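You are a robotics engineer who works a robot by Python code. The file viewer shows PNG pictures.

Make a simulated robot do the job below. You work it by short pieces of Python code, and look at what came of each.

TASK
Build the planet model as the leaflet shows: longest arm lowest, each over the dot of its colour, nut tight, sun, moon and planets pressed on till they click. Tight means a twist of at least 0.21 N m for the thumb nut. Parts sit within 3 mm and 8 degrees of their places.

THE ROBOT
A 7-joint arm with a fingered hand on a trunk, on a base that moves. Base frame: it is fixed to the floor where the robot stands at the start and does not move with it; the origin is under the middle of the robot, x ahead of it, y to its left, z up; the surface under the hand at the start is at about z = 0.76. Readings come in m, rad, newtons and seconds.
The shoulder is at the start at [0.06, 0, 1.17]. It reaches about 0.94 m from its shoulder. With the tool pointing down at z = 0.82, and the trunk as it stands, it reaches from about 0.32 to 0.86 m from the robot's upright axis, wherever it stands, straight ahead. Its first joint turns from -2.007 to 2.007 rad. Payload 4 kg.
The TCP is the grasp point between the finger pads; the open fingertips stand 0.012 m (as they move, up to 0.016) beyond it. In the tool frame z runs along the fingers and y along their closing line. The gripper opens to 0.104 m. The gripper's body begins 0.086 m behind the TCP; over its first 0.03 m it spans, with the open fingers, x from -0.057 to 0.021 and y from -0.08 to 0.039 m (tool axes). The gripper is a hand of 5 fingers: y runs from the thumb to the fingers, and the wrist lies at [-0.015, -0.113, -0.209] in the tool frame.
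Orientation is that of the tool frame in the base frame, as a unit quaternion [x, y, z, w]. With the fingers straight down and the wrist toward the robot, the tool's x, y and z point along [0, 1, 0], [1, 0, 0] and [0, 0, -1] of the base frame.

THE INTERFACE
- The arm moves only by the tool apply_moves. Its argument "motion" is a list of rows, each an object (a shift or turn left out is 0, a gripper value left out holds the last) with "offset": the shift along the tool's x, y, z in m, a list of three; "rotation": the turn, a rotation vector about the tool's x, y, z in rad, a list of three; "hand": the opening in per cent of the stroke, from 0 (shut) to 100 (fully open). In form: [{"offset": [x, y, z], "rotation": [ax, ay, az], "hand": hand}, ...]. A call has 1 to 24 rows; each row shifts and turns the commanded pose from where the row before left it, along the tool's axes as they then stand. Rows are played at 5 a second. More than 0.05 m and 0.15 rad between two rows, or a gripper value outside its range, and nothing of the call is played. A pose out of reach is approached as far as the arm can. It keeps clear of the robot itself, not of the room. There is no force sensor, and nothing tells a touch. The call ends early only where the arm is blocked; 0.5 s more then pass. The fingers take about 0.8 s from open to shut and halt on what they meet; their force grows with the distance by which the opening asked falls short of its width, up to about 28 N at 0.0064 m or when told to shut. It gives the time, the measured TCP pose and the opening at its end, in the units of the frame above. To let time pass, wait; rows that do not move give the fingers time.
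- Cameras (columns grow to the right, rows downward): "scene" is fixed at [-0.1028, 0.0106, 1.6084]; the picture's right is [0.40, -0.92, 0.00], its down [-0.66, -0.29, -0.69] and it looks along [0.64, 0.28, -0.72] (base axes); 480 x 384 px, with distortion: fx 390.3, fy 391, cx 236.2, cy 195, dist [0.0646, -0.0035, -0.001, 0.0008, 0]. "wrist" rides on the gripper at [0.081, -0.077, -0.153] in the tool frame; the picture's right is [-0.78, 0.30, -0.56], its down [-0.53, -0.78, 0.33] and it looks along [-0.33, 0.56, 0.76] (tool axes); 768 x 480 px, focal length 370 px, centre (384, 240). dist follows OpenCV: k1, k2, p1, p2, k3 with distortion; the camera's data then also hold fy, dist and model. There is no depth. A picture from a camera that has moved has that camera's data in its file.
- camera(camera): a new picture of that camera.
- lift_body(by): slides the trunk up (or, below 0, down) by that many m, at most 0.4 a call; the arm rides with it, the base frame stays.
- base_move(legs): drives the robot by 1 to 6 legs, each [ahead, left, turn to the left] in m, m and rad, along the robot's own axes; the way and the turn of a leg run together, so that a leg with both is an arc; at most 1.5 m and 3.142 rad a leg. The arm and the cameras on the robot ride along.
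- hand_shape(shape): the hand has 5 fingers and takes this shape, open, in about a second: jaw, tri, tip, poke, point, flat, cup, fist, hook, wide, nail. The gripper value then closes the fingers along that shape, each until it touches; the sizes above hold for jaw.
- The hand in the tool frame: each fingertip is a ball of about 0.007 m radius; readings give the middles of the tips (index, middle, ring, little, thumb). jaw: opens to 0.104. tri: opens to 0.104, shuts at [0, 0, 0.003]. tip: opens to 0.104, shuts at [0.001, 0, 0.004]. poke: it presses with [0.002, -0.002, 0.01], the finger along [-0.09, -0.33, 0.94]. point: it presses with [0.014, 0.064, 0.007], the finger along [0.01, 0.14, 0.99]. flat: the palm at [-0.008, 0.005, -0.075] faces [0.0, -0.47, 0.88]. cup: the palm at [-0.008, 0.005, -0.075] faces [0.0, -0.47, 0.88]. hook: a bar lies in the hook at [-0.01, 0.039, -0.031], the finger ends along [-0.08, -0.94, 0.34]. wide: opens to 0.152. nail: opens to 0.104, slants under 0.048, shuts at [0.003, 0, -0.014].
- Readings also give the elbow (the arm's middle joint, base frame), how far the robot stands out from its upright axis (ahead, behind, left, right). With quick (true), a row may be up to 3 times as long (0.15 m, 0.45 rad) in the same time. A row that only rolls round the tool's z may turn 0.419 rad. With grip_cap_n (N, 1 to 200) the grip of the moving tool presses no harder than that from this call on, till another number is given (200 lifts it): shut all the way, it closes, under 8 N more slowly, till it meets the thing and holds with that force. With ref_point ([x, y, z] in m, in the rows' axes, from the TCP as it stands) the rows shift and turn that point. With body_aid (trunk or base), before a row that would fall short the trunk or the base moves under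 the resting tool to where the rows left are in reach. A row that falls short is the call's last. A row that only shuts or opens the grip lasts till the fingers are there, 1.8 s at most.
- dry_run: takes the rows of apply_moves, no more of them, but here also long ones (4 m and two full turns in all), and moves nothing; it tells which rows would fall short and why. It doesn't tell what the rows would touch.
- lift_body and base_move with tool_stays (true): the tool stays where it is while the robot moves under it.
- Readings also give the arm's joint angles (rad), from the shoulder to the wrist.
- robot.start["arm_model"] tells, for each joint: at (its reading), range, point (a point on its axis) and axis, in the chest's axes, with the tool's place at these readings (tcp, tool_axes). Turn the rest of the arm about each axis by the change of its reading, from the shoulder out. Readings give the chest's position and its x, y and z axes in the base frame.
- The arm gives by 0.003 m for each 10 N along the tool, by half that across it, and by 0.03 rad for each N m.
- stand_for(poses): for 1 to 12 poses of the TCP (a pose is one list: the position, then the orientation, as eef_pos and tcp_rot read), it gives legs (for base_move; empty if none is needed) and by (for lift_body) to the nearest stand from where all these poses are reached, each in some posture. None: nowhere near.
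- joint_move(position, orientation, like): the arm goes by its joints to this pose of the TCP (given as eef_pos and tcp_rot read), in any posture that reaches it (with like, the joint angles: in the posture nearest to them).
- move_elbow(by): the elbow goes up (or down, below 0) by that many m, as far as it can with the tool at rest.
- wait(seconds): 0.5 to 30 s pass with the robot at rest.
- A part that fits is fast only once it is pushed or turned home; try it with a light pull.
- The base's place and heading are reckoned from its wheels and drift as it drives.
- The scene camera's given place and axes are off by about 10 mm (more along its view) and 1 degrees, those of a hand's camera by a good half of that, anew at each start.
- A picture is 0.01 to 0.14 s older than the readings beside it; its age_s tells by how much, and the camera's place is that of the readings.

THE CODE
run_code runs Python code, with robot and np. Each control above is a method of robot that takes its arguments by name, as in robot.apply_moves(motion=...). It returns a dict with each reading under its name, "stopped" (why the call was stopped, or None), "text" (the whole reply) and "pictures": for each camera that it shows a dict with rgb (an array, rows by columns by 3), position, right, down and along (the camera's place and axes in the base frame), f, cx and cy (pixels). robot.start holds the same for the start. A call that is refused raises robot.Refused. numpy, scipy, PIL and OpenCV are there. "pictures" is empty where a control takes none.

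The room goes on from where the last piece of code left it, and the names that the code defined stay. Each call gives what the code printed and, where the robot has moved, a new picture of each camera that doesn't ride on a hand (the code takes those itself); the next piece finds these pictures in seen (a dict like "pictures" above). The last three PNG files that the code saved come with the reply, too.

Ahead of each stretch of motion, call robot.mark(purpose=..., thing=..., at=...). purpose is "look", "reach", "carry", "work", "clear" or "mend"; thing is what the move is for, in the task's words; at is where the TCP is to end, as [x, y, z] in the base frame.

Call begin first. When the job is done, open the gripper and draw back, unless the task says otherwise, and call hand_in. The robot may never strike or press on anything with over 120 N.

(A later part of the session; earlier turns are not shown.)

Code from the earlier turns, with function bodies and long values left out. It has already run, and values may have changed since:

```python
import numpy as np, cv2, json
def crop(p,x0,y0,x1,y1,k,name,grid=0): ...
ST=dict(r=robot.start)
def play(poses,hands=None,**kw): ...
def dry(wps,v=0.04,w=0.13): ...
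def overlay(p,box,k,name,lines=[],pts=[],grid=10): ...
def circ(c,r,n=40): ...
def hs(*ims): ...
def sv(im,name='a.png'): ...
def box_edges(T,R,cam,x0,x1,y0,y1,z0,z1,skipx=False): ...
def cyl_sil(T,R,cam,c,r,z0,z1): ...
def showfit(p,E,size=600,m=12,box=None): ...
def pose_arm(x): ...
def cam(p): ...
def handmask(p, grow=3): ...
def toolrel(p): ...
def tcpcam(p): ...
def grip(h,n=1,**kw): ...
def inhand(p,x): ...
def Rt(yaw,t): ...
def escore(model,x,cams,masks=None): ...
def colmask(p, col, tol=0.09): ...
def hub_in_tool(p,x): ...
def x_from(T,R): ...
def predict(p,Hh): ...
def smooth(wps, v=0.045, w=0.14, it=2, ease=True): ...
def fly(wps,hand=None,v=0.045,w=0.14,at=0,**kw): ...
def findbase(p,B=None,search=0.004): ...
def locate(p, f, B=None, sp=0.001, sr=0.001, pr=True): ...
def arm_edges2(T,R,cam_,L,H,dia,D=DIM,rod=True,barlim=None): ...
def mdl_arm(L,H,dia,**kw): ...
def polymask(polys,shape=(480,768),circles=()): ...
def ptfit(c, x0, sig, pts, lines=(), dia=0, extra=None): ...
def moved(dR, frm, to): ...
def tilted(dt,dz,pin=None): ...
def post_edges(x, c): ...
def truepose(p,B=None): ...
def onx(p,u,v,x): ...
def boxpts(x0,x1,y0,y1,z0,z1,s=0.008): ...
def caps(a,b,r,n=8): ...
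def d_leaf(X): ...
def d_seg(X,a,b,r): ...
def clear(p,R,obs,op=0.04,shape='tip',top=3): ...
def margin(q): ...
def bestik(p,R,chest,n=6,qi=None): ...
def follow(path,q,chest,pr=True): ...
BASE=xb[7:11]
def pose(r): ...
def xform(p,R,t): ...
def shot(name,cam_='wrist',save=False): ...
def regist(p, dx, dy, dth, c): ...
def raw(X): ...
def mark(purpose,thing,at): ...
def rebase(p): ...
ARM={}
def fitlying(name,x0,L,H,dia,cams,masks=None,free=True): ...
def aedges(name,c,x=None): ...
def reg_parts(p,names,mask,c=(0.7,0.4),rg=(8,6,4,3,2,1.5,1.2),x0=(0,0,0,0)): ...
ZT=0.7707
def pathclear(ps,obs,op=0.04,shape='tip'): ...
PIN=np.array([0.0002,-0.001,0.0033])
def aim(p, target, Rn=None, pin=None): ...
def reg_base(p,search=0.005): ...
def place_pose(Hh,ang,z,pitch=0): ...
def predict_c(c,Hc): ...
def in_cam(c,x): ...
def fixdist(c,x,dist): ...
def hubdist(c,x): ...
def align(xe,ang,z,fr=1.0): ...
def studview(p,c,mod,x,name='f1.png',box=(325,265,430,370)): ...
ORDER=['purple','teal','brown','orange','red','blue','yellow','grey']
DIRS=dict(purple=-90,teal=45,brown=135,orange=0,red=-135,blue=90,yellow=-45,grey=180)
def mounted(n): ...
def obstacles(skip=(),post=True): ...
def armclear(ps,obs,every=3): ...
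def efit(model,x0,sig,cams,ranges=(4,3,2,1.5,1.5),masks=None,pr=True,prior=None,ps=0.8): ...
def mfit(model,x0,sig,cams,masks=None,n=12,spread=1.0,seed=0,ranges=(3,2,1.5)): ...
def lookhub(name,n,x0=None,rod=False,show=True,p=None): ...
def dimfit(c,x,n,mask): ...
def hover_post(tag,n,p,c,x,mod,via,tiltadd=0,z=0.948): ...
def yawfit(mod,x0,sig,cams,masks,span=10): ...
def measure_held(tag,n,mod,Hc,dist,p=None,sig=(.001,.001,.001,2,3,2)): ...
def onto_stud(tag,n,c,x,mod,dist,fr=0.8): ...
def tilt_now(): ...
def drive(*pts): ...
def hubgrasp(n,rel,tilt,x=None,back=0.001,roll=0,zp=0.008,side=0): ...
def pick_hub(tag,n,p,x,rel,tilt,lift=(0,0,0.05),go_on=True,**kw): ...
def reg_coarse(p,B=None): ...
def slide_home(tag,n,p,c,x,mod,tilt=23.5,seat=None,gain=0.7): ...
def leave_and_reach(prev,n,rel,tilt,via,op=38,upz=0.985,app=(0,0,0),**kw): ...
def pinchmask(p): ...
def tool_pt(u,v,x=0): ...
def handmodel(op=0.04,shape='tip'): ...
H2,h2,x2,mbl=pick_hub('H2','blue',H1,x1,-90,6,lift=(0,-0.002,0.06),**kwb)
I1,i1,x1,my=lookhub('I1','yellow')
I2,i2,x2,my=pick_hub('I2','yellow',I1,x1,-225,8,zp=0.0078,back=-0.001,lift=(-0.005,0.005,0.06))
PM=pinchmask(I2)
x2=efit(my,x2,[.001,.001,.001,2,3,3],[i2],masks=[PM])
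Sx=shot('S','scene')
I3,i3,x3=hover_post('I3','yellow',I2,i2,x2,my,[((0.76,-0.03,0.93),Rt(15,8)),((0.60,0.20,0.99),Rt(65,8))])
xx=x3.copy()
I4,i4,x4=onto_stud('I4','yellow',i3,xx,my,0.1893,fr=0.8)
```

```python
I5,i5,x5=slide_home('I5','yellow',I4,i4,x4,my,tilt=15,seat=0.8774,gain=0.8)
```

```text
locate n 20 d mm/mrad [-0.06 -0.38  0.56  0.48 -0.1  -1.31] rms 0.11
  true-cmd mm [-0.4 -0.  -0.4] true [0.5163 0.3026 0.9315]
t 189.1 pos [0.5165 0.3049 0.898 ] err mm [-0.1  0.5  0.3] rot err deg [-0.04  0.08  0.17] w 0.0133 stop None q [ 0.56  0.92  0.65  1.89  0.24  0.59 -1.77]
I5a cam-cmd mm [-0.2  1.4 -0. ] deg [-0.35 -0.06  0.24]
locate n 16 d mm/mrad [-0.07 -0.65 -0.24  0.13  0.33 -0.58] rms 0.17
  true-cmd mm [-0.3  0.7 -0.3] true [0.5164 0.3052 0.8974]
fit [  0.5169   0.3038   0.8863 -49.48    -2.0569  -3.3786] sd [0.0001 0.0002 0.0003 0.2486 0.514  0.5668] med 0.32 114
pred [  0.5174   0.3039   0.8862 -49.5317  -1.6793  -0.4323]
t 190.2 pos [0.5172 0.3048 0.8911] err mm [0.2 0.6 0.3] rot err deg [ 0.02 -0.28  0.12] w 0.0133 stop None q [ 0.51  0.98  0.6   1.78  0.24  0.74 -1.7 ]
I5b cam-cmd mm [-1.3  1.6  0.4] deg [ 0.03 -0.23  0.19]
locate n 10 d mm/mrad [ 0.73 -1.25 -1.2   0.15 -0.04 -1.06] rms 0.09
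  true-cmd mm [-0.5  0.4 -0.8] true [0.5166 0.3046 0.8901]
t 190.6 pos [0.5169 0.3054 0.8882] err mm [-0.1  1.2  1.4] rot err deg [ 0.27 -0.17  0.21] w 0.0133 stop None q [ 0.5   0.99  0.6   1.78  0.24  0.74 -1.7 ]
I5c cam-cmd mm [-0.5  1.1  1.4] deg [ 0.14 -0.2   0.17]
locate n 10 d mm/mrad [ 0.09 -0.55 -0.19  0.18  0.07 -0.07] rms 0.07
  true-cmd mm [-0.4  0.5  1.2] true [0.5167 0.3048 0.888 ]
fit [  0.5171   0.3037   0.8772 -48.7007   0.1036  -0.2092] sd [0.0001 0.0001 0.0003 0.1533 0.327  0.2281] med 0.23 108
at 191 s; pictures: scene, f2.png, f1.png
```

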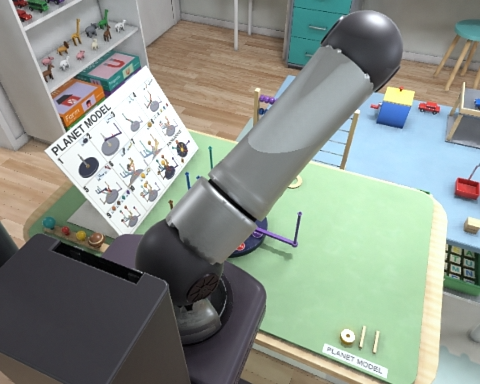

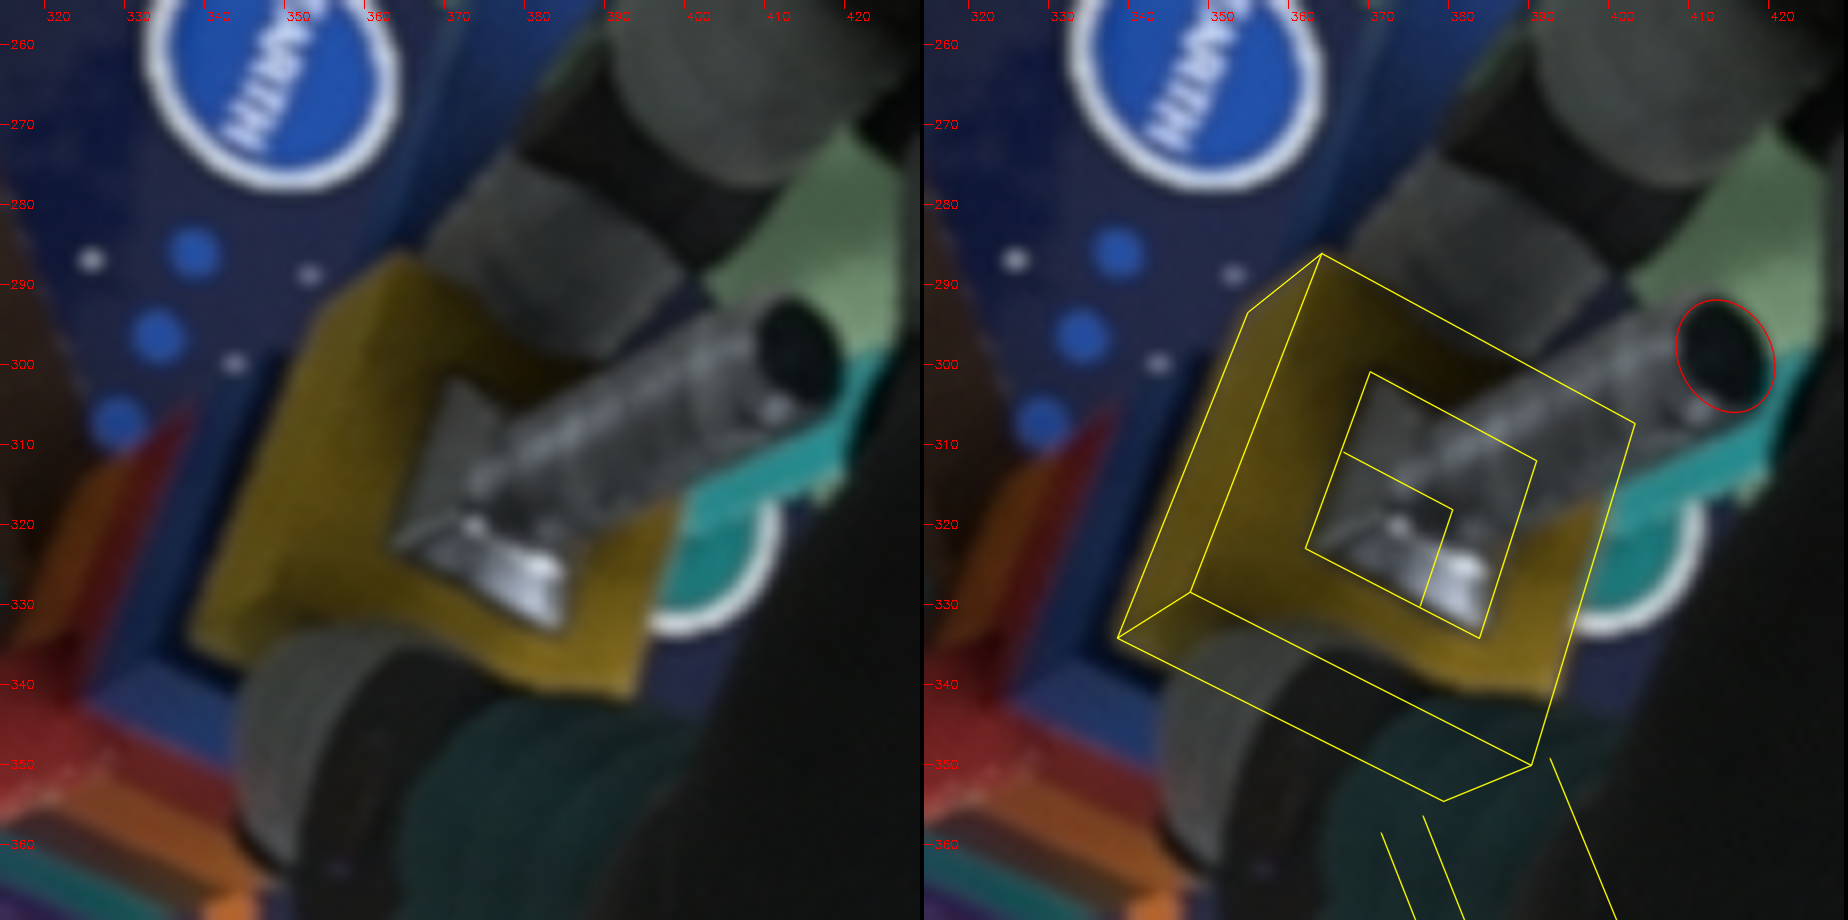

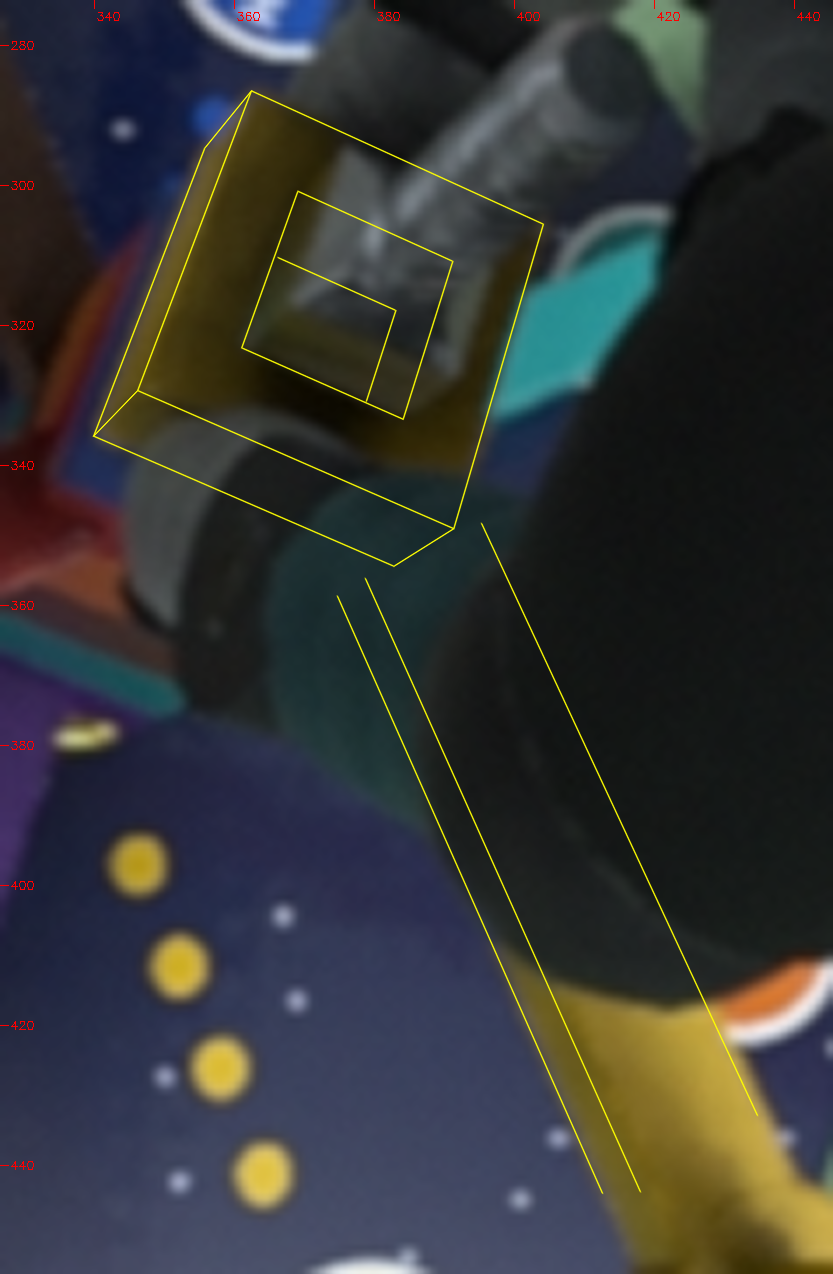

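```python
mounted('yellow');ob=obstacles();ob.pop('greybar')
res=[]
for rel in (90,-90):
  for t in (-8,-4,0,4,8):
    for roll in (0,-3,-5):
        tg,Rg=hubgrasp('grey',rel,t,roll=roll,side=-0.002,zp=0.0082,back=0);pg=tg-Rg@PIN
        cl=sorted(sum([clear(pg+[0,0,dz],Rg,ob,0.033) for dz in (0,0.02,0.04,0.07,0.1)],[]));seen_=[];[seen_.append(c) for c in cl if c[1:] not in [s[1:] for s in seen_]]
        res.append((seen_[0][0],rel,t,roll,seen_[:4]))
for a in sorted(res,reverse=True)[:6]: print(a)
```

```text
(4, 90, 4, 0, [(4, 'body', 'bluerod1'), (5, 'body', 'bluebar'), (5, 'index', 'tealbar'), (10, 'curl', 'bluebar')])
(4, 90, 4, -5, [(4, 'body', 'bluerod1'), (5, 'body', 'bluebar'), (6, 'curl', 'greyrod0'), (11, 'curl', 'bluerod1')])
(4, 90, 0, -3, [(4, 'index', 'tealbar'), (9, 'curl', 'greyrod0'), (11, 'body', 'bluerod1'), (16, 'curl', 'bluebar')])
(4, 90, 0, -5, [(4, 'index', 'tealbar'), (9, 'curl', 'greyrod0'), (11, 'body', 'bluerod1'), (16, 'curl', 'bluebar')])
(3, 90, 4, -3, [(3, 'body', 'bluerod1'), (5, 'body', 'bluebar'), (6, 'curl', 'greyrod0'), (11, 'curl', 'bluebar')])
(3, 90, 0, 0, [(3, 'index', 'tealbar'), (10, 'curl', 'greyrod0'), (11, 'body', 'bluebar'), (12, 'body', 'bluerod1')])
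at 191 s; pictures: none, as the robot has not moved
```

```python
res=[]
for rel in (90,84,78):
  for t in (-3,0,3):
    for roll in (0,-4):
        tg,Rg=hubgrasp('grey',rel,t,roll=roll,side=-0.0015,zp=0.0082,back=0);pg=tg-Rg@PIN
        cl=sorted(sum([clear(pg+[0,min(0.2*dz,0.015),dz],Rg,ob,0.033) for dz in (0,0.01,0.02,0.04,0.07,0.1)],[]));seen_=[];[seen_.append(c) for c in cl if c[1:] not in [s[1:] for s in seen_]]
        res.append((seen_[0][0],rel,t,roll,seen_[:5]))
for a in sorted(res,reverse=True)[:6]: print(a)
```

```text
(10, 78, 0, -4, [(10, 'curl', 'greyrod0'), (10, 'index', 'tealbar'), (11, 'body', 'bluebar'), (12, 'body', 'bluerod1'), (14, 'curl', 'bluebar')])
(8, 78, 3, -4, [(8, 'curl', 'greyrod0'), (9, 'body', 'bluebar'), (9, 'body', 'bluerod1'), (11, 'curl', 'bluerod1'), (12, 'curl', 'bluebar')])
(8, 78, -3, -4, [(8, 'index', 'tealbar'), (13, 'curl', 'greyrod0'), (14, 'body', 'bluebar'), (14, 'body', 'bluerod1'), (14, 'body', 'tealrod0')])
(7, 84, 0, -4, [(7, 'index', 'tealbar'), (9, 'body', 'bluerod1'), (10, 'body', 'bluebar'), (13, 'curl', 'bluebar'), (13, 'curl', 'bluerod1')])
(7, 78, -3, 0, [(7, 'index', 'tealbar'), (10, 'body', 'bluebar'), (10, 'body', 'bluerod1'), (13, 'curl', 'bluebar'), (13, 'curl', 'bluerod1')])
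(6, 84, 3, -4, [(6, 'body', 'bluebar'), (6, 'body', 'bluerod1'), (7, 'curl', 'greyrod0'), (10, 'curl', 'bluebar'), (10, 'curl', 'bluerod1')])
at 191 s; pictures: none, as the robot has not moved
```

```python
kwg=dict(roll=-4,side=-0.0015,zp=0.0082,back=0)
tg,Rg=hubgrasp('grey',80,0,**kwg);pg=tg-Rg@PIN
wp=[(np.r_[ST['p'][:2],0.975],None),((0.58,0.35,0.99),Rt(0,8)),((0.605,0.44,0.975),Rt(-85,2)),(pg+[0,0.015,0.13],Rg)]
ps=smooth(wp);print(len(ps),pathclear(ps[1:],ob,0.036),armclear(ps+[(pg,Rg)],ob));dry(wp+[(pg,Rg)])
mark('clear','yellow arm',np.r_[ST['p'][:2],0.975]);grip(36)
mark('reach','grey arm',pg);hs_=[None]*len(ps);hs_[6]=33;r=play(ps,hs_)
print(r['elbow'],armclear([(ST['p'],ST['R']),(pg,Rg)],ob))
J1=shot('J1');j1,_,_=truepose(J1)
sv(overlay(j1,(0,0,768,480),2,None,[e for n in ('grey','teal','blue','orange') for e in aedges(n,j1['position'])],grid=50),'f1.png')
```

```text
28 [(19, 'thumb', 'post', 0), (30, 'curl', 'bluerod1', 26)] ([(19, 'leaf', 28), (50, 'strut', 28)], 'joint margin', np.float64(0.25), array([-0.43,  1.5 ,  0.49,  0.84,  2.31, -1.6 , -0.25]))
every row is in reach
fingertips at the last pose, as now bent (base frame): [[0.6, 0.425, 0.779], [0.599, 0.448, 0.84], [0.585, 0.457, 0.846], [0.574, 0.462, 0.851], [0.612, 0.455, 0.777]]
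t 192.1 pos [0.5153 0.3058 0.8862] err mm [-1.7  1.6 -0.6] rot err deg [ 0.12 -0.17 -0.  ] w 0.0375 stop None q [ 0.5   0.99  0.6   1.78  0.23  0.73 -1.7 ]
t 198.9 pos [0.602  0.4549 0.9117] err mm [-1.4  1.  -0.5] rot err deg [0.16 0.05 0.29] w 0.0353 stop None q [-0.46  1.21  0.41  0.98  2.46 -1.71 -0.3 ]
[0.4366, 0.3471, 1.2941] ([(19, 'leaf', 1), (50, 'strut', 1)], 'joint margin', np.float64(0.29), array([-0.47,  1.47,  0.37,  0.86,  2.42, -1.56, -0.28]))
J1 cam-cmd mm [-0.9  1.5  0.7] deg [0.15 0.11 0.26]
locate n 14 d mm/mrad [-0.48  0.23 -1.24  0.76 -0.01  0.58] rms 0.14
  true-cmd mm [-1.3  1.8 -0.6] true [0.6021 0.4558 0.9116]
at 199 s; pictures: scene, f1.png
```

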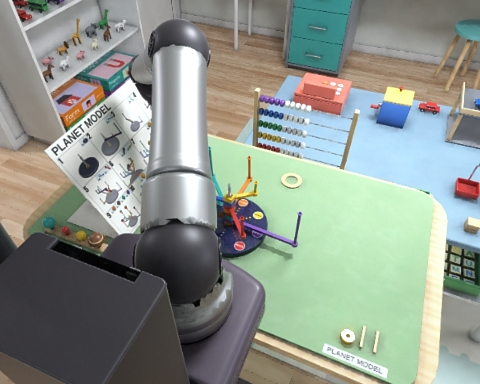

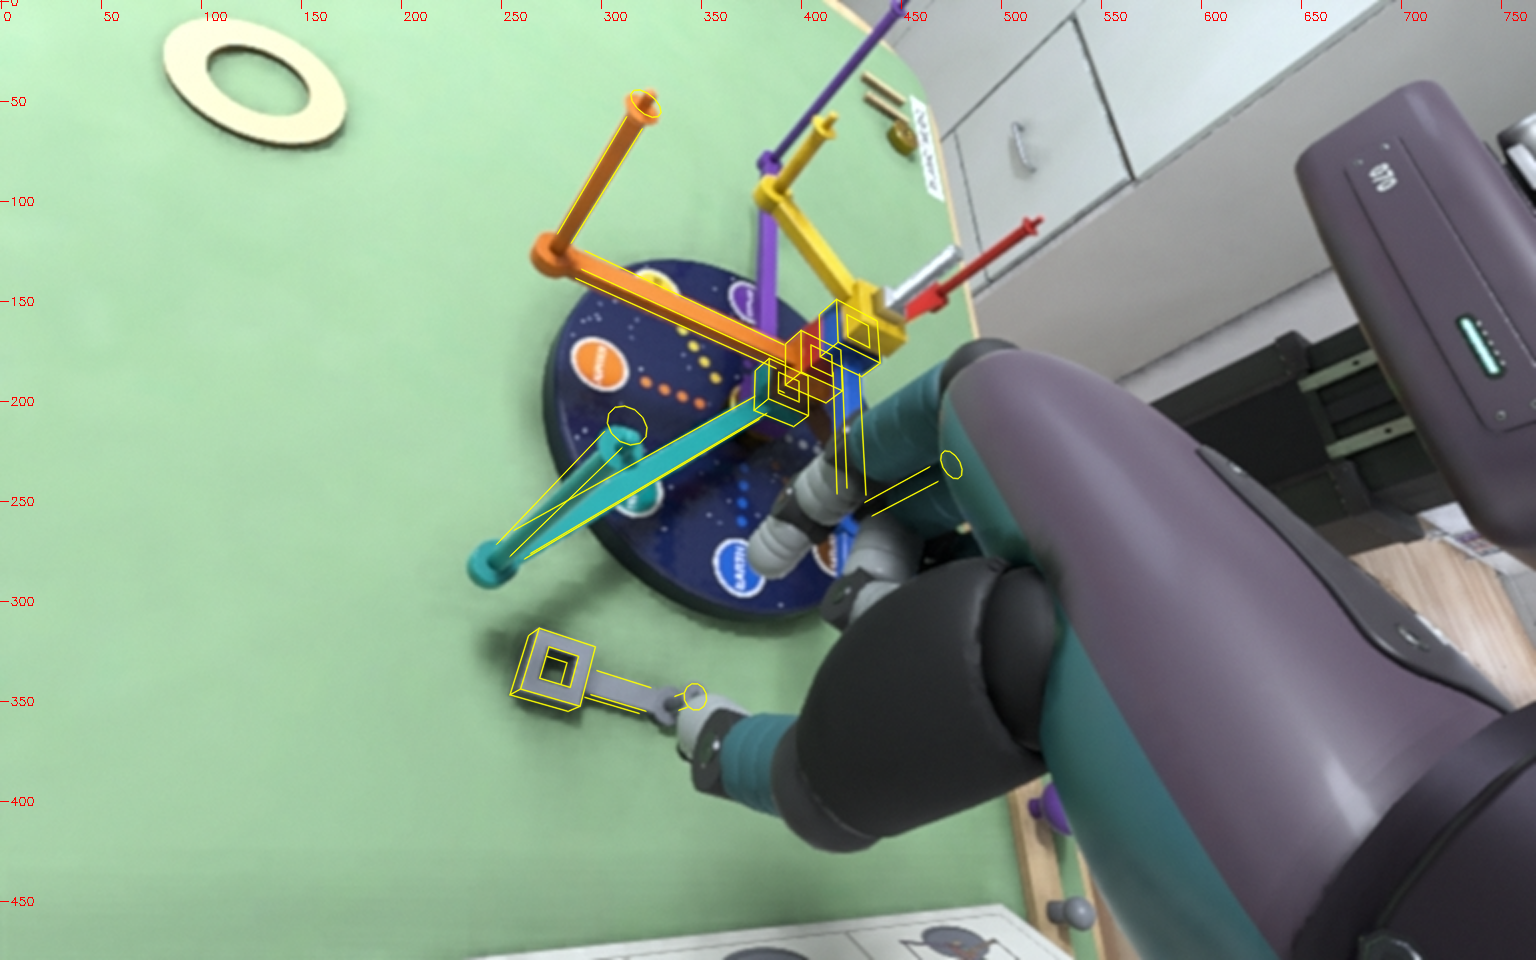

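```python
def fit_mounted(n,cams,masks,span=3,pr=True):
    a=ARM[n];x0=a['x'].copy()
    def mm(y,cp):
        x=x0.copy();x[2]=y[0];x[3]=y[1];x[4]=y[2];x[5]=y[3];T,R=pose_arm(x);E=box_edges(T,R,cp,0.03,y[4]-0.01,-.005,.005,0,.006,True)
        return E+cyl_sil(T,R,cp,np.array([y[4],0]),0.003,0.012,y[5]-0.008)+[circ([y[4],0,y[5]],0.0053,13)@R.T+T]
    y0=np.array([x0[2],x0[3],0,0,a['L'],a['H']]);sg=[.0005,2,0.4,0.4,.001,.001];best=None
    for d in np.arange(-span,span+.1,0.75):
        y=efit(mm,y0+[0,d,0,0,0,0],sg,cams,masks=masks,pr=False,prior=y0,ranges=(3,2,1.5));s=escore(mm,y,cams,masks)
        if best is None or s>best[0]: best=(s,y)
    y=best[1];a['x'][2:6]=y[:4];a['L'],a['H']=y[4:6]
    if pr: print(n,int(best[0]),y,'turn off',round((y[1]-BASE[3]-DIRS[n]+180)%360-180,2))
    return mm(y,cams[0]['position'])
hm=handmask(J1);E=fit_mounted('teal',[j1],[hm])+fit_mounted('orange',[j1],[hm])
sv(overlay(j1,(200,20,480,320),4,None,E),'f1.png')
ob=obstacles();ob.pop('greybar')
for rel,roll in ((80,-4),(80,-2.5),(76,-2.5)):
    tg,Rg=hubgrasp('grey',rel,0,roll=roll,side=-0.0015,zp=0.0082,back=0);pg=tg-Rg@PIN
    cl=sorted(sum([clear(pg+[0,min(0.2*dz,0.015),dz],Rg,ob,0.034,top=5) for dz in (0,0.01,0.02,0.04,0.07,0.1)],[]));seen_=[];[seen_.append(c) for c in cl if c[1:] not in [s[1:] for s in seen_]];print(rel,roll,seen_[:6],armclear([(pg+[0,0.008,0.04],Rg),(pg,Rg)],ob,1)[0])
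```

```text
teal 77 [ 0.8138 41.6967 -0.1939 -0.7595  0.165   0.1054] turn off 0.45
orange 100 [ 0.8394 -3.0853  0.0409 -0.1667  0.1246  0.0779] turn off 0.67
80 -4 [(8, 'index', 'tealbar'), (10, 'body', 'bluerod1'), (10, 'curl', 'greyrod0'), (11, 'body', 'bluebar'), (13, 'curl', 'bluebar'), (13, 'curl', 'bluerod1')] [(19, 'leaf', 1), (19, 'leaf', 1)]
80 -2.5 [(7, 'index', 'tealbar'), (9, 'body', 'bluebar'), (9, 'body', 'bluerod1'), (10, 'curl', 'greyrod0'), (12, 'curl', 'bluebar'), (12, 'curl', 'bluerod1')] [(25, 'leaf', 1), (25, 'leaf', 1)]
76 -2.5 [(10, 'body', 'bluerod1'), (10, 'curl', 'greyrod0'), (10, 'index', 'tealbar'), (11, 'body', 'bluebar'), (12, 'curl', 'bluerod1'), (13, 'curl', 'bluebar')] [(28, 'leaf', 1), (28, 'leaf', 1)]
at 199 s; pictures: f1.png
```

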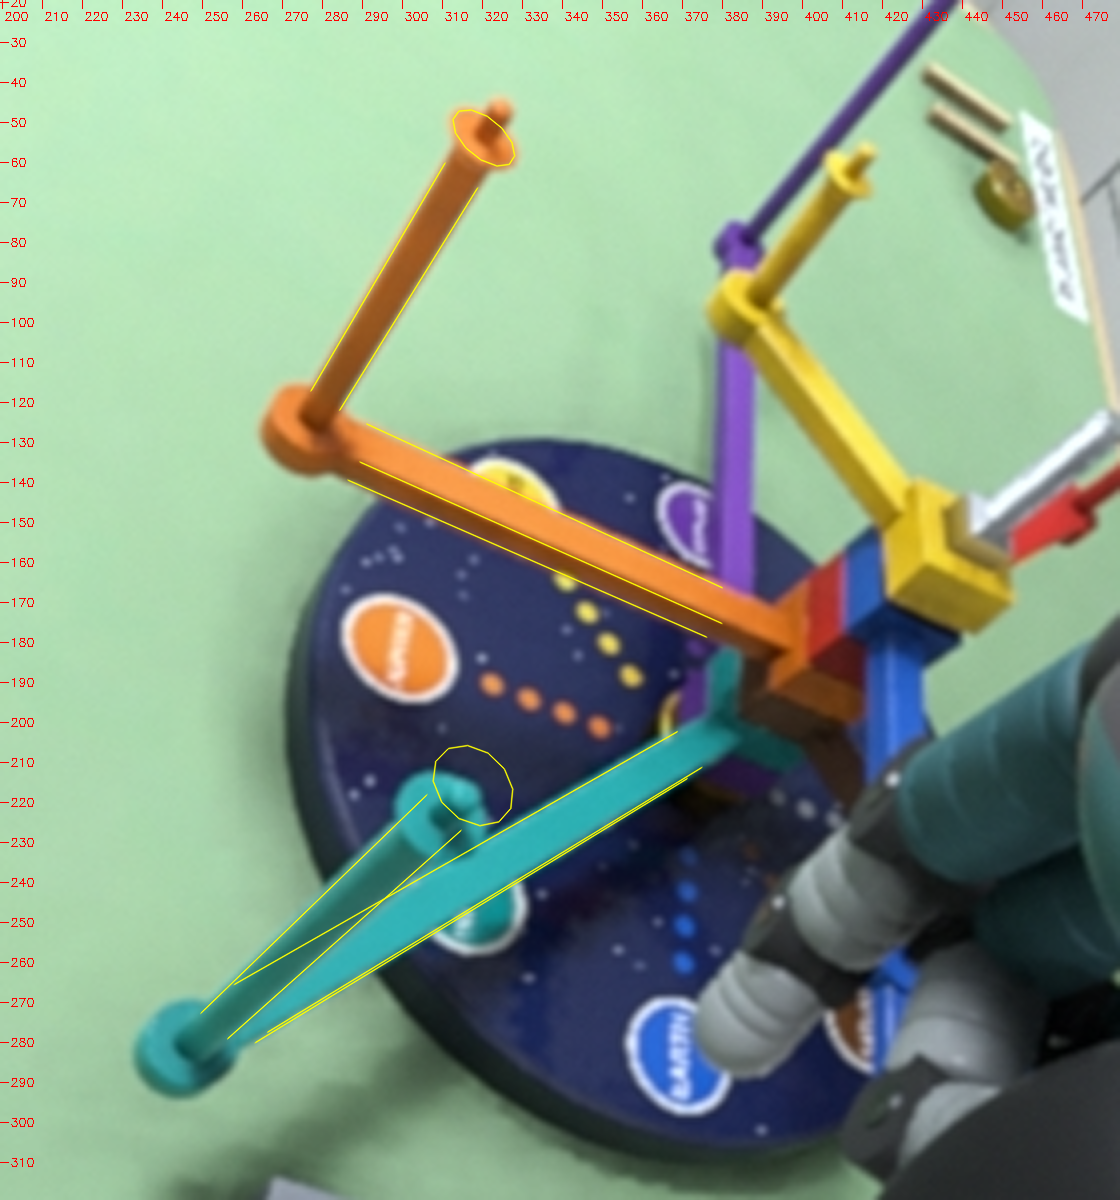

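```python
kwg['roll']=-2.5
tg,Rg=hubgrasp('grey',77,0,**kwg);pg=tg-Rg@PIN-np.array([-0.001,0.0012,0])
r=fly([(pg+[0,0.013,0.07],Rg),(pg+[0,0.005,0.024],Rg)],v=0.022);print(r['elbow'])
J2,j2,x2,mg=lookhub('J2','grey')
```

```text
t 200.9 pos [0.6033 0.4456 0.8051] err mm [-1.1  3.  -1.1] rot err deg [0.08 0.16 0.39] w 0.0353 stop None q [-0.45  1.41  0.39  0.9   2.45 -1.57 -0.25]
[0.4553, 0.3534, 1.2265]
J2 cam-cmd mm [ 0.8  0.7 -1.8] deg [0.06 0.01 0.36]
scores [124, 124, 124, 124, 124]
fit [  0.6063   0.4377   0.771  169.8593  -0.003   -0.0001] sd [0.0002 0.0001 0.0003 0.1115 0.0249 0.0249] med 0.16 179
pinch-hub mm [-0.6  6.4 30. ]
at 201 s; pictures: scene, f1.png
```

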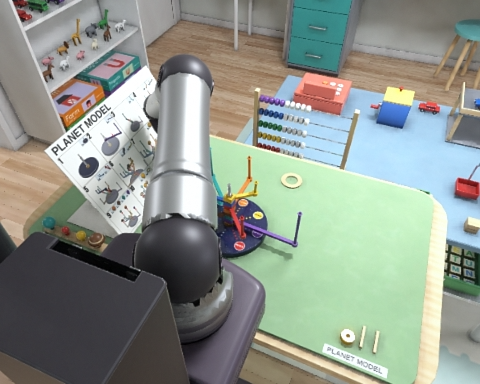

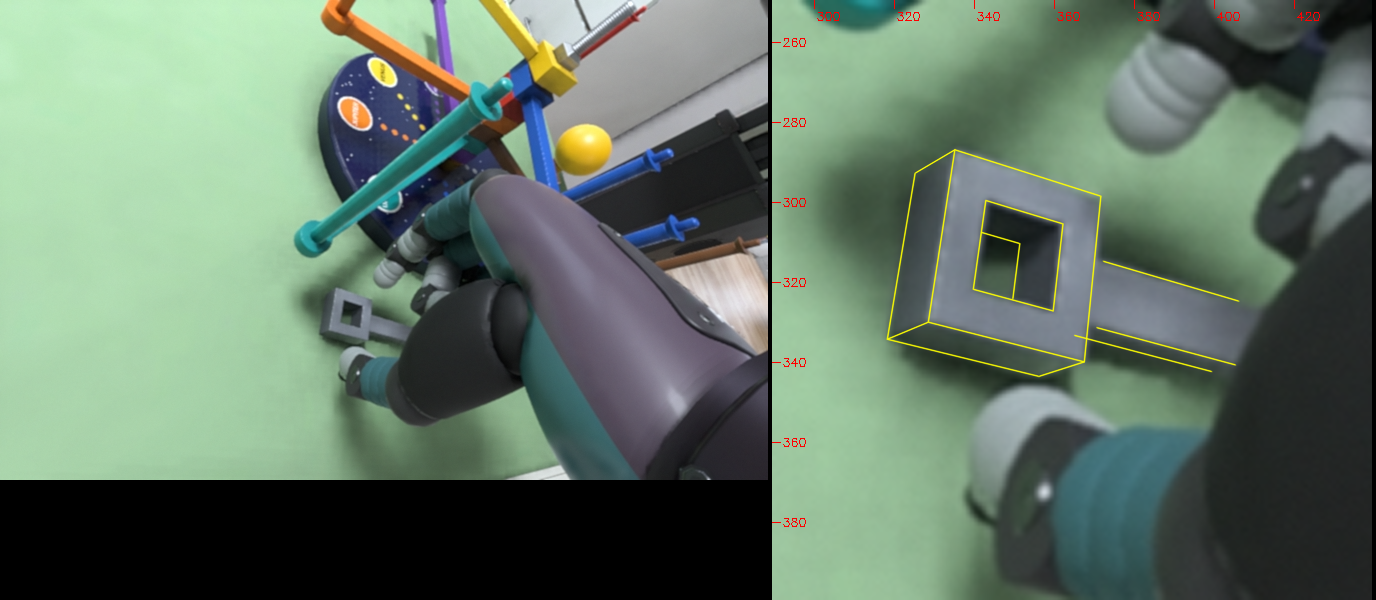

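```python
import inspect
sv(crop(J2,(200,150,560,420),1200) if False else J2['rgb'],'f1.png')
```

```text
at 201 s; pictures: f1.png
```

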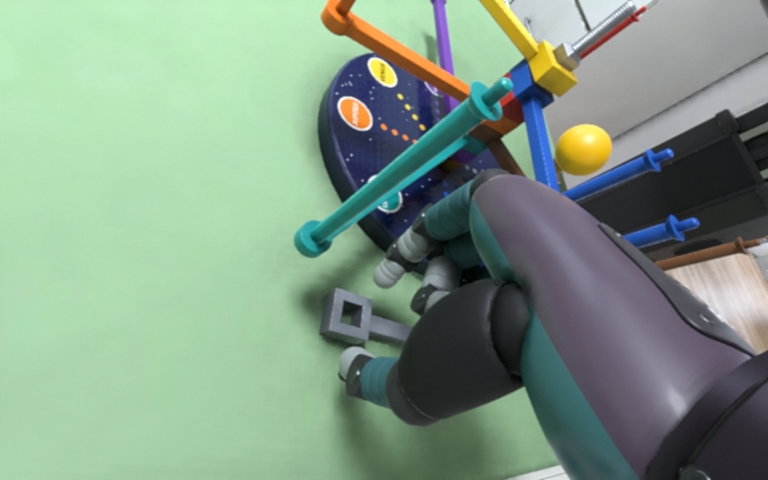

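```python
kwg=dict(roll=-2.5,side=-0.0015,zp=0.0082,back=0)
tg,Rg=hubgrasp('grey',77,0,x2,**kwg);pg=aim(J2,tg,Rg);ob=obstacles(skip=['grey'])
print(pg,ST['p'],clear(pg,Rg,ob,0.035),clear(pg+[0,0.012,0.06],Rg,ob,0.02),clear(pg+[0,0.015,0.12],Rg,ob,0.02))
_yf=yawfit
def yawfit(mod,x0,sig,cams,masks,span=16): return _yf(mod,x0,sig,cams,masks,span)
J3,j3,x3,mg=pick_hub('J3','grey',J2,x2,77,0,lift=(0,0.012,0.06),**kwg)
yawfit=_yf
```

```text
[0.6056 0.4376 0.7844] [0.6044 0.4426 0.8062] [(6, 'index', 'tealbar'), (10, 'body', 'bluerod1'), (11, 'body', 'bluebar')] [(17, 'curl', 'bluerod1'), (18, 'body', 'bluerod1'), (19, 'body', 'tealrod0')] [(25, 'curl', 'bluerod1'), (31, 'index', 'tealrod0'), (44, 'curl', 'tealrod0')]
t 202.0 pos [0.6045 0.4392 0.7841] err mm [-1.1  1.6 -0.3] rot err deg [-0.08 -0.03 -0.06] w 0.0353 stop None q [-0.46  1.45  0.36  0.88  2.45 -1.54 -0.26]
J3a cam-cmd mm [-1.2  1.7 -1.2] deg [-0.03  0.09 -0.11]
scores [114, 114, 114, 114, 114]
fit [  0.6048   0.4379   0.7716 169.6837  -0.0064  -0.0006] sd [0.0002 0.0001 0.0003 0.1544 0.0249 0.0249] med 0.17 160
pinch-hub mm [0.1 2.1 8.2]
left to go [ 0.5 -0.7 -0. ] [[0.0008, 0.024, 0.0043], [-0.0076, -0.0039, -0.0469], [-0.0256, -0.0067, -0.0549], [-0.0363, -0.0092, -0.0616], [-0.0003, -0.0252, 0.0027]]
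t 203.4 pos [0.6044 0.4394 0.7841] err mm [-1.2  1.8 -0.3] rot err deg [-0.08 -0.03 -0.06] w 0.019 stop None q [-0.46  1.45  0.36  0.88  2.45 -1.54 -0.26]
[[0.0012, 0.0162, 0.0036], [-0.0077, -0.0028, -0.0528], [-0.0254, -0.0075, -0.0611], [-0.0355, -0.0074, -0.0658], [0.0007, -0.0155, 0.0022]]
t 205.2 pos [0.6047 0.4516 0.8421] err mm [-0.9  2.  -2.3] rot err deg [-0.08 -0.03 -0.06] w 0.0188 stop None q [-0.46  1.34  0.39  0.93  2.46 -1.62 -0.26]
J3b cam-cmd mm [-0.7  1.1 -1.6] deg [0.02 0.04 0.01]
scores [83, 65, 58, 58, 58]
fit [  0.6053   0.449    0.8314 164.0741   0.334    0.4822] sd [0.0002 0.0001 0.0003 0.1862 0.2884 0.4094] med 0.1 111
in hand (array([0.001 , 0.0009, 0.0114]), array([-0.5553, -0.1888, -0.0014])) dist 0.18944932015488272 [[0.0012, 0.0162, 0.0036], [-0.0076, -0.0019, -0.0585], [-0.0249, -0.0035, -0.0651], [-0.0362, -0.0057, -0.0708], [0.0007, -0.0155, 0.0022]]
at 205 s; pictures: scene, f1.png
```

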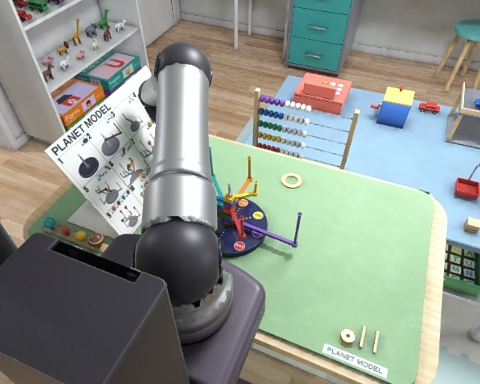

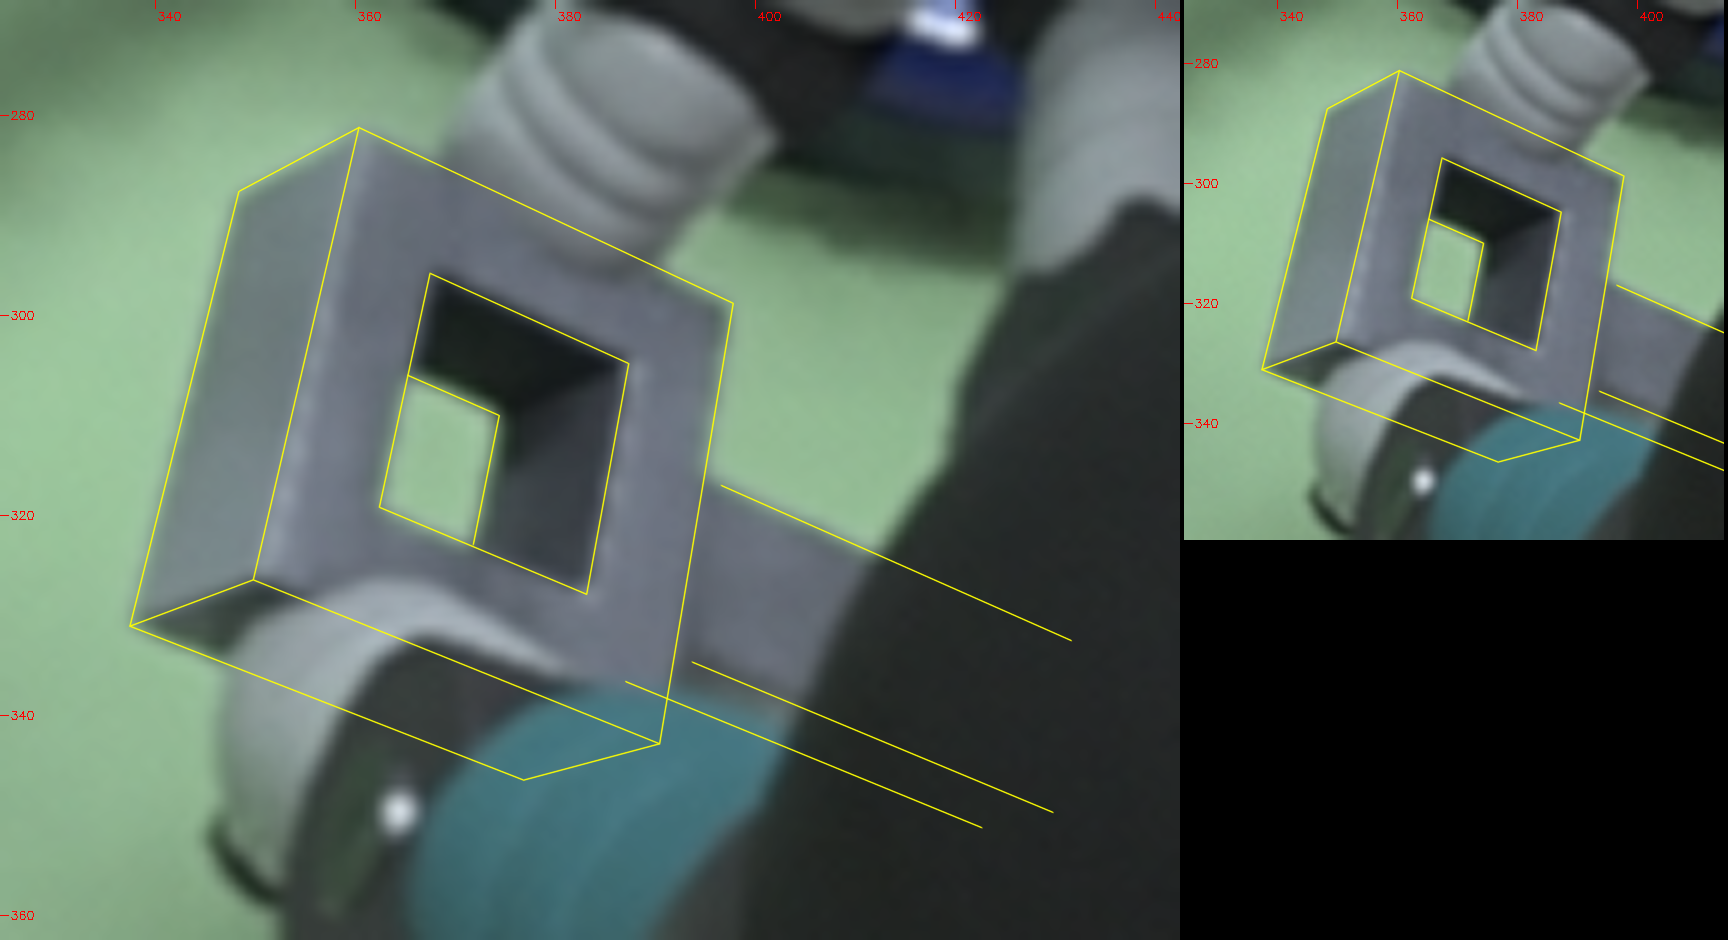

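```python
PM=pinchmask(J3)
x3=yawfit(mg,x3,[.0006,.0006,.0008,1,2,2],[j3],[PM],4)
dist_g=hubdist(j3,x3)
Hh=hub_in_tool(J3,x3);pP,RP=place_pose(Hh,BASE[3]+DIRS['grey'],0.948)
via=[(np.array([0.605,0.452,0.93]),None),(np.array([0.595,0.44,0.982]),None)]
J4,j4,x4=hover_post('J4','grey',J3,j3,x3,mg,via)
```

```text
scores [89, 89, 88, 88, 88]
fit [  0.6052   0.449    0.8314 164.0532   0.4568   0.6739] sd [0.0002 0.0001 0.0002 0.1898 0.2842 0.3959] med 0.1 110
place yaw/tilt [100.9314  -0.5853  -1.8876] up in tool [-0.0102  0.0329 -0.9994]
9 [(16, 'thumb', 'post', 8), (17, 'curl', 'bluerod1', 0)] ([(58, 'leaf', 0), (86, 'strut', 0)], 'joint margin', np.float64(0.29), array([-0.18,  0.74,  0.44,  1.78,  2.37, -1.35, -0.35]))
t 207.5 pos [0.516  0.3057 0.9585] err mm [-0.6  1.7 -0.4] rot err deg [ 0.32 -0.11 -0.1 ] w 0.0188 stop None q [-0.19  0.74  0.43  1.78  2.39 -1.34 -0.35]
J4 cam-cmd mm [-0.2  1.   0.3] deg [ 0.39 -0.03 -0.02]
locate n 18 d mm/mrad [-1.28  1.29 -0.11  0.29  0.44  0.13] rms 0.12
  true-cmd mm [-1.5  2.3  0.3] true [0.5151 0.3063 0.9592]
scores [79, 79, 79, 79, 79]
fit [  0.516    0.305    0.9478 175.9542   0.2004  -0.57  ] sd [0.0002 0.0002 0.0003 0.1979 0.2969 0.426 ] med 0.13 108
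dist 0.18934014470632254 0.18949280280104625
hub [  0.5159   0.305    0.9477 175.9542   0.2004  -0.57  ] off mm [-1.4  1.4] yaw off -0.28973313750628904
at 208 s; pictures: scene, f1.png
```

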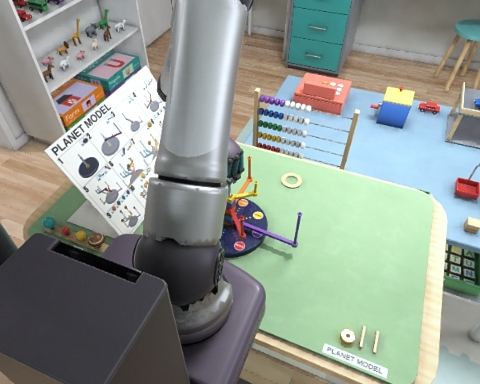

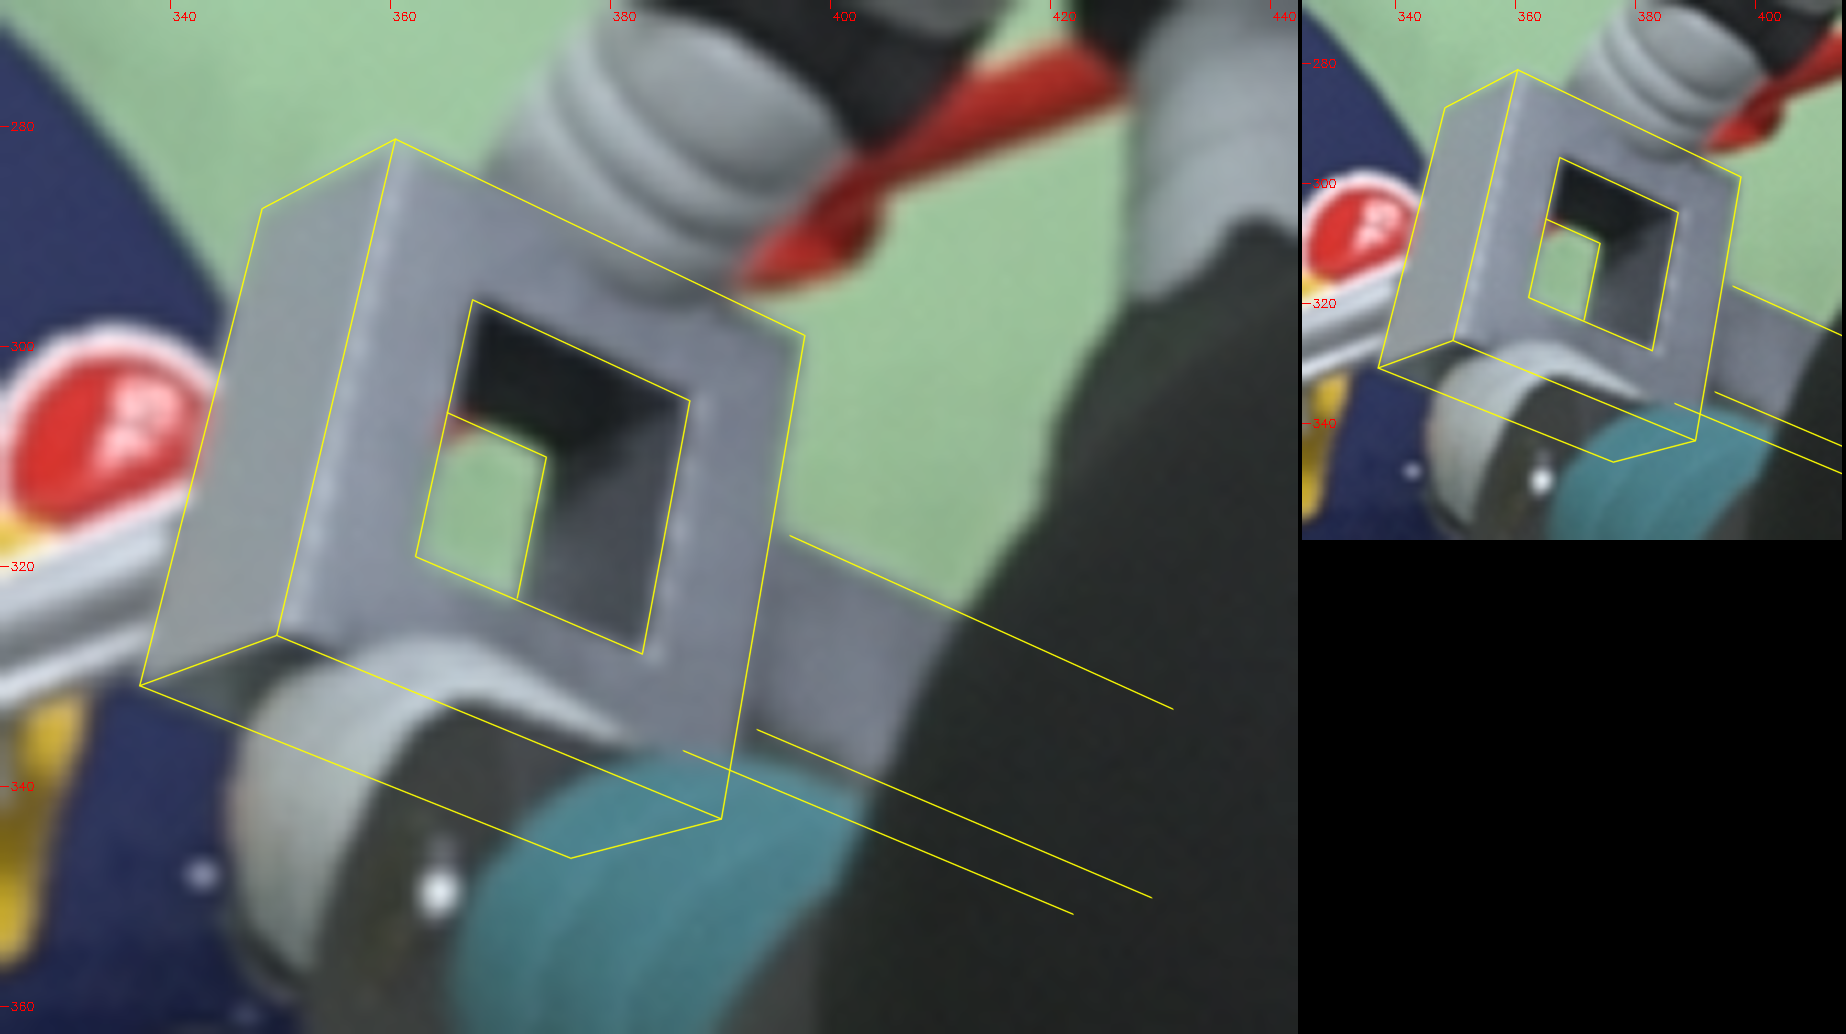

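```python
J5,j5,x5=onto_stud('J5','grey',j4,x4,mg,dist_g)
# clearance for the final pose for several tilts
x_s=np.r_[BASE[:2],0.890,BASE[3]+DIRS['grey'],0,0];ARM['grey']['x']=x_s.copy()
ob=obstacles();ob.pop('greybar');ob['post']=(np.r_[BASE[:2],0.905],np.r_[BASE[:2],0.930],0.004)
for dt in (0,5,10,15,20):
    p1,R1=tilted(dt,0.890-x5[2]);print(dt,clear(p1,R1,ob,0.019,top=4))
```

```text
t 208.9 pos [0.5177 0.3039 0.9324] err mm [-0.4  1.2 -0.8] rot err deg [0.01 0.13 0.19] w 0.0188 stop None q [-0.21  0.8   0.41  1.77  2.35 -1.31 -0.32]
J5 cam-cmd mm [-0.8  0.4  1.2] deg [0.13 0.06 0.23]
locate n 17 d mm/mrad [-1.04  0.76 -0.54  0.1   0.05 -0.63] rms 0.13
  true-cmd mm [-1.9  1.3  0.7] true [0.5162 0.304  0.9339]
scores [77, 77, 77, 77, 77]
fit [  0.5171   0.3026   0.9226 176.512    0.2194  -0.1321] sd [0.0002 0.0001 0.0002 0.2055 0.3237 0.4048] med 0.11 103
dist 0.18931024831725365 0.18949280280104625
hub [  0.517    0.3025   0.9224 176.512    0.2194  -0.1321] off mm [-0.3 -1.1] yaw off 0.26808067069492836
0 [(-2, 'curl', 'post'), (6, 'thumb', 'post'), (9, 'curl', 'greyrod0'), (9, 'index', 'post')]
5 [(0, 'curl', 'post'), (5, 'curl', 'greyrod0'), (6, 'thumb', 'post'), (9, 'index', 'post')]
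10 [(2, 'curl', 'greyrod0'), (2, 'curl', 'post'), (6, 'thumb', 'post'), (9, 'index', 'post')]
15 [(-3, 'curl', 'greyrod0'), (4, 'curl', 'post'), (6, 'thumb', 'post'), (9, 'index', 'post')]
20 [(-4, 'curl', 'greyrod0'), (6, 'curl', 'post'), (6, 'thumb', 'post'), (9, 'index', 'post')]
at 209 s; pictures: scene, f1.png, f2.png
```

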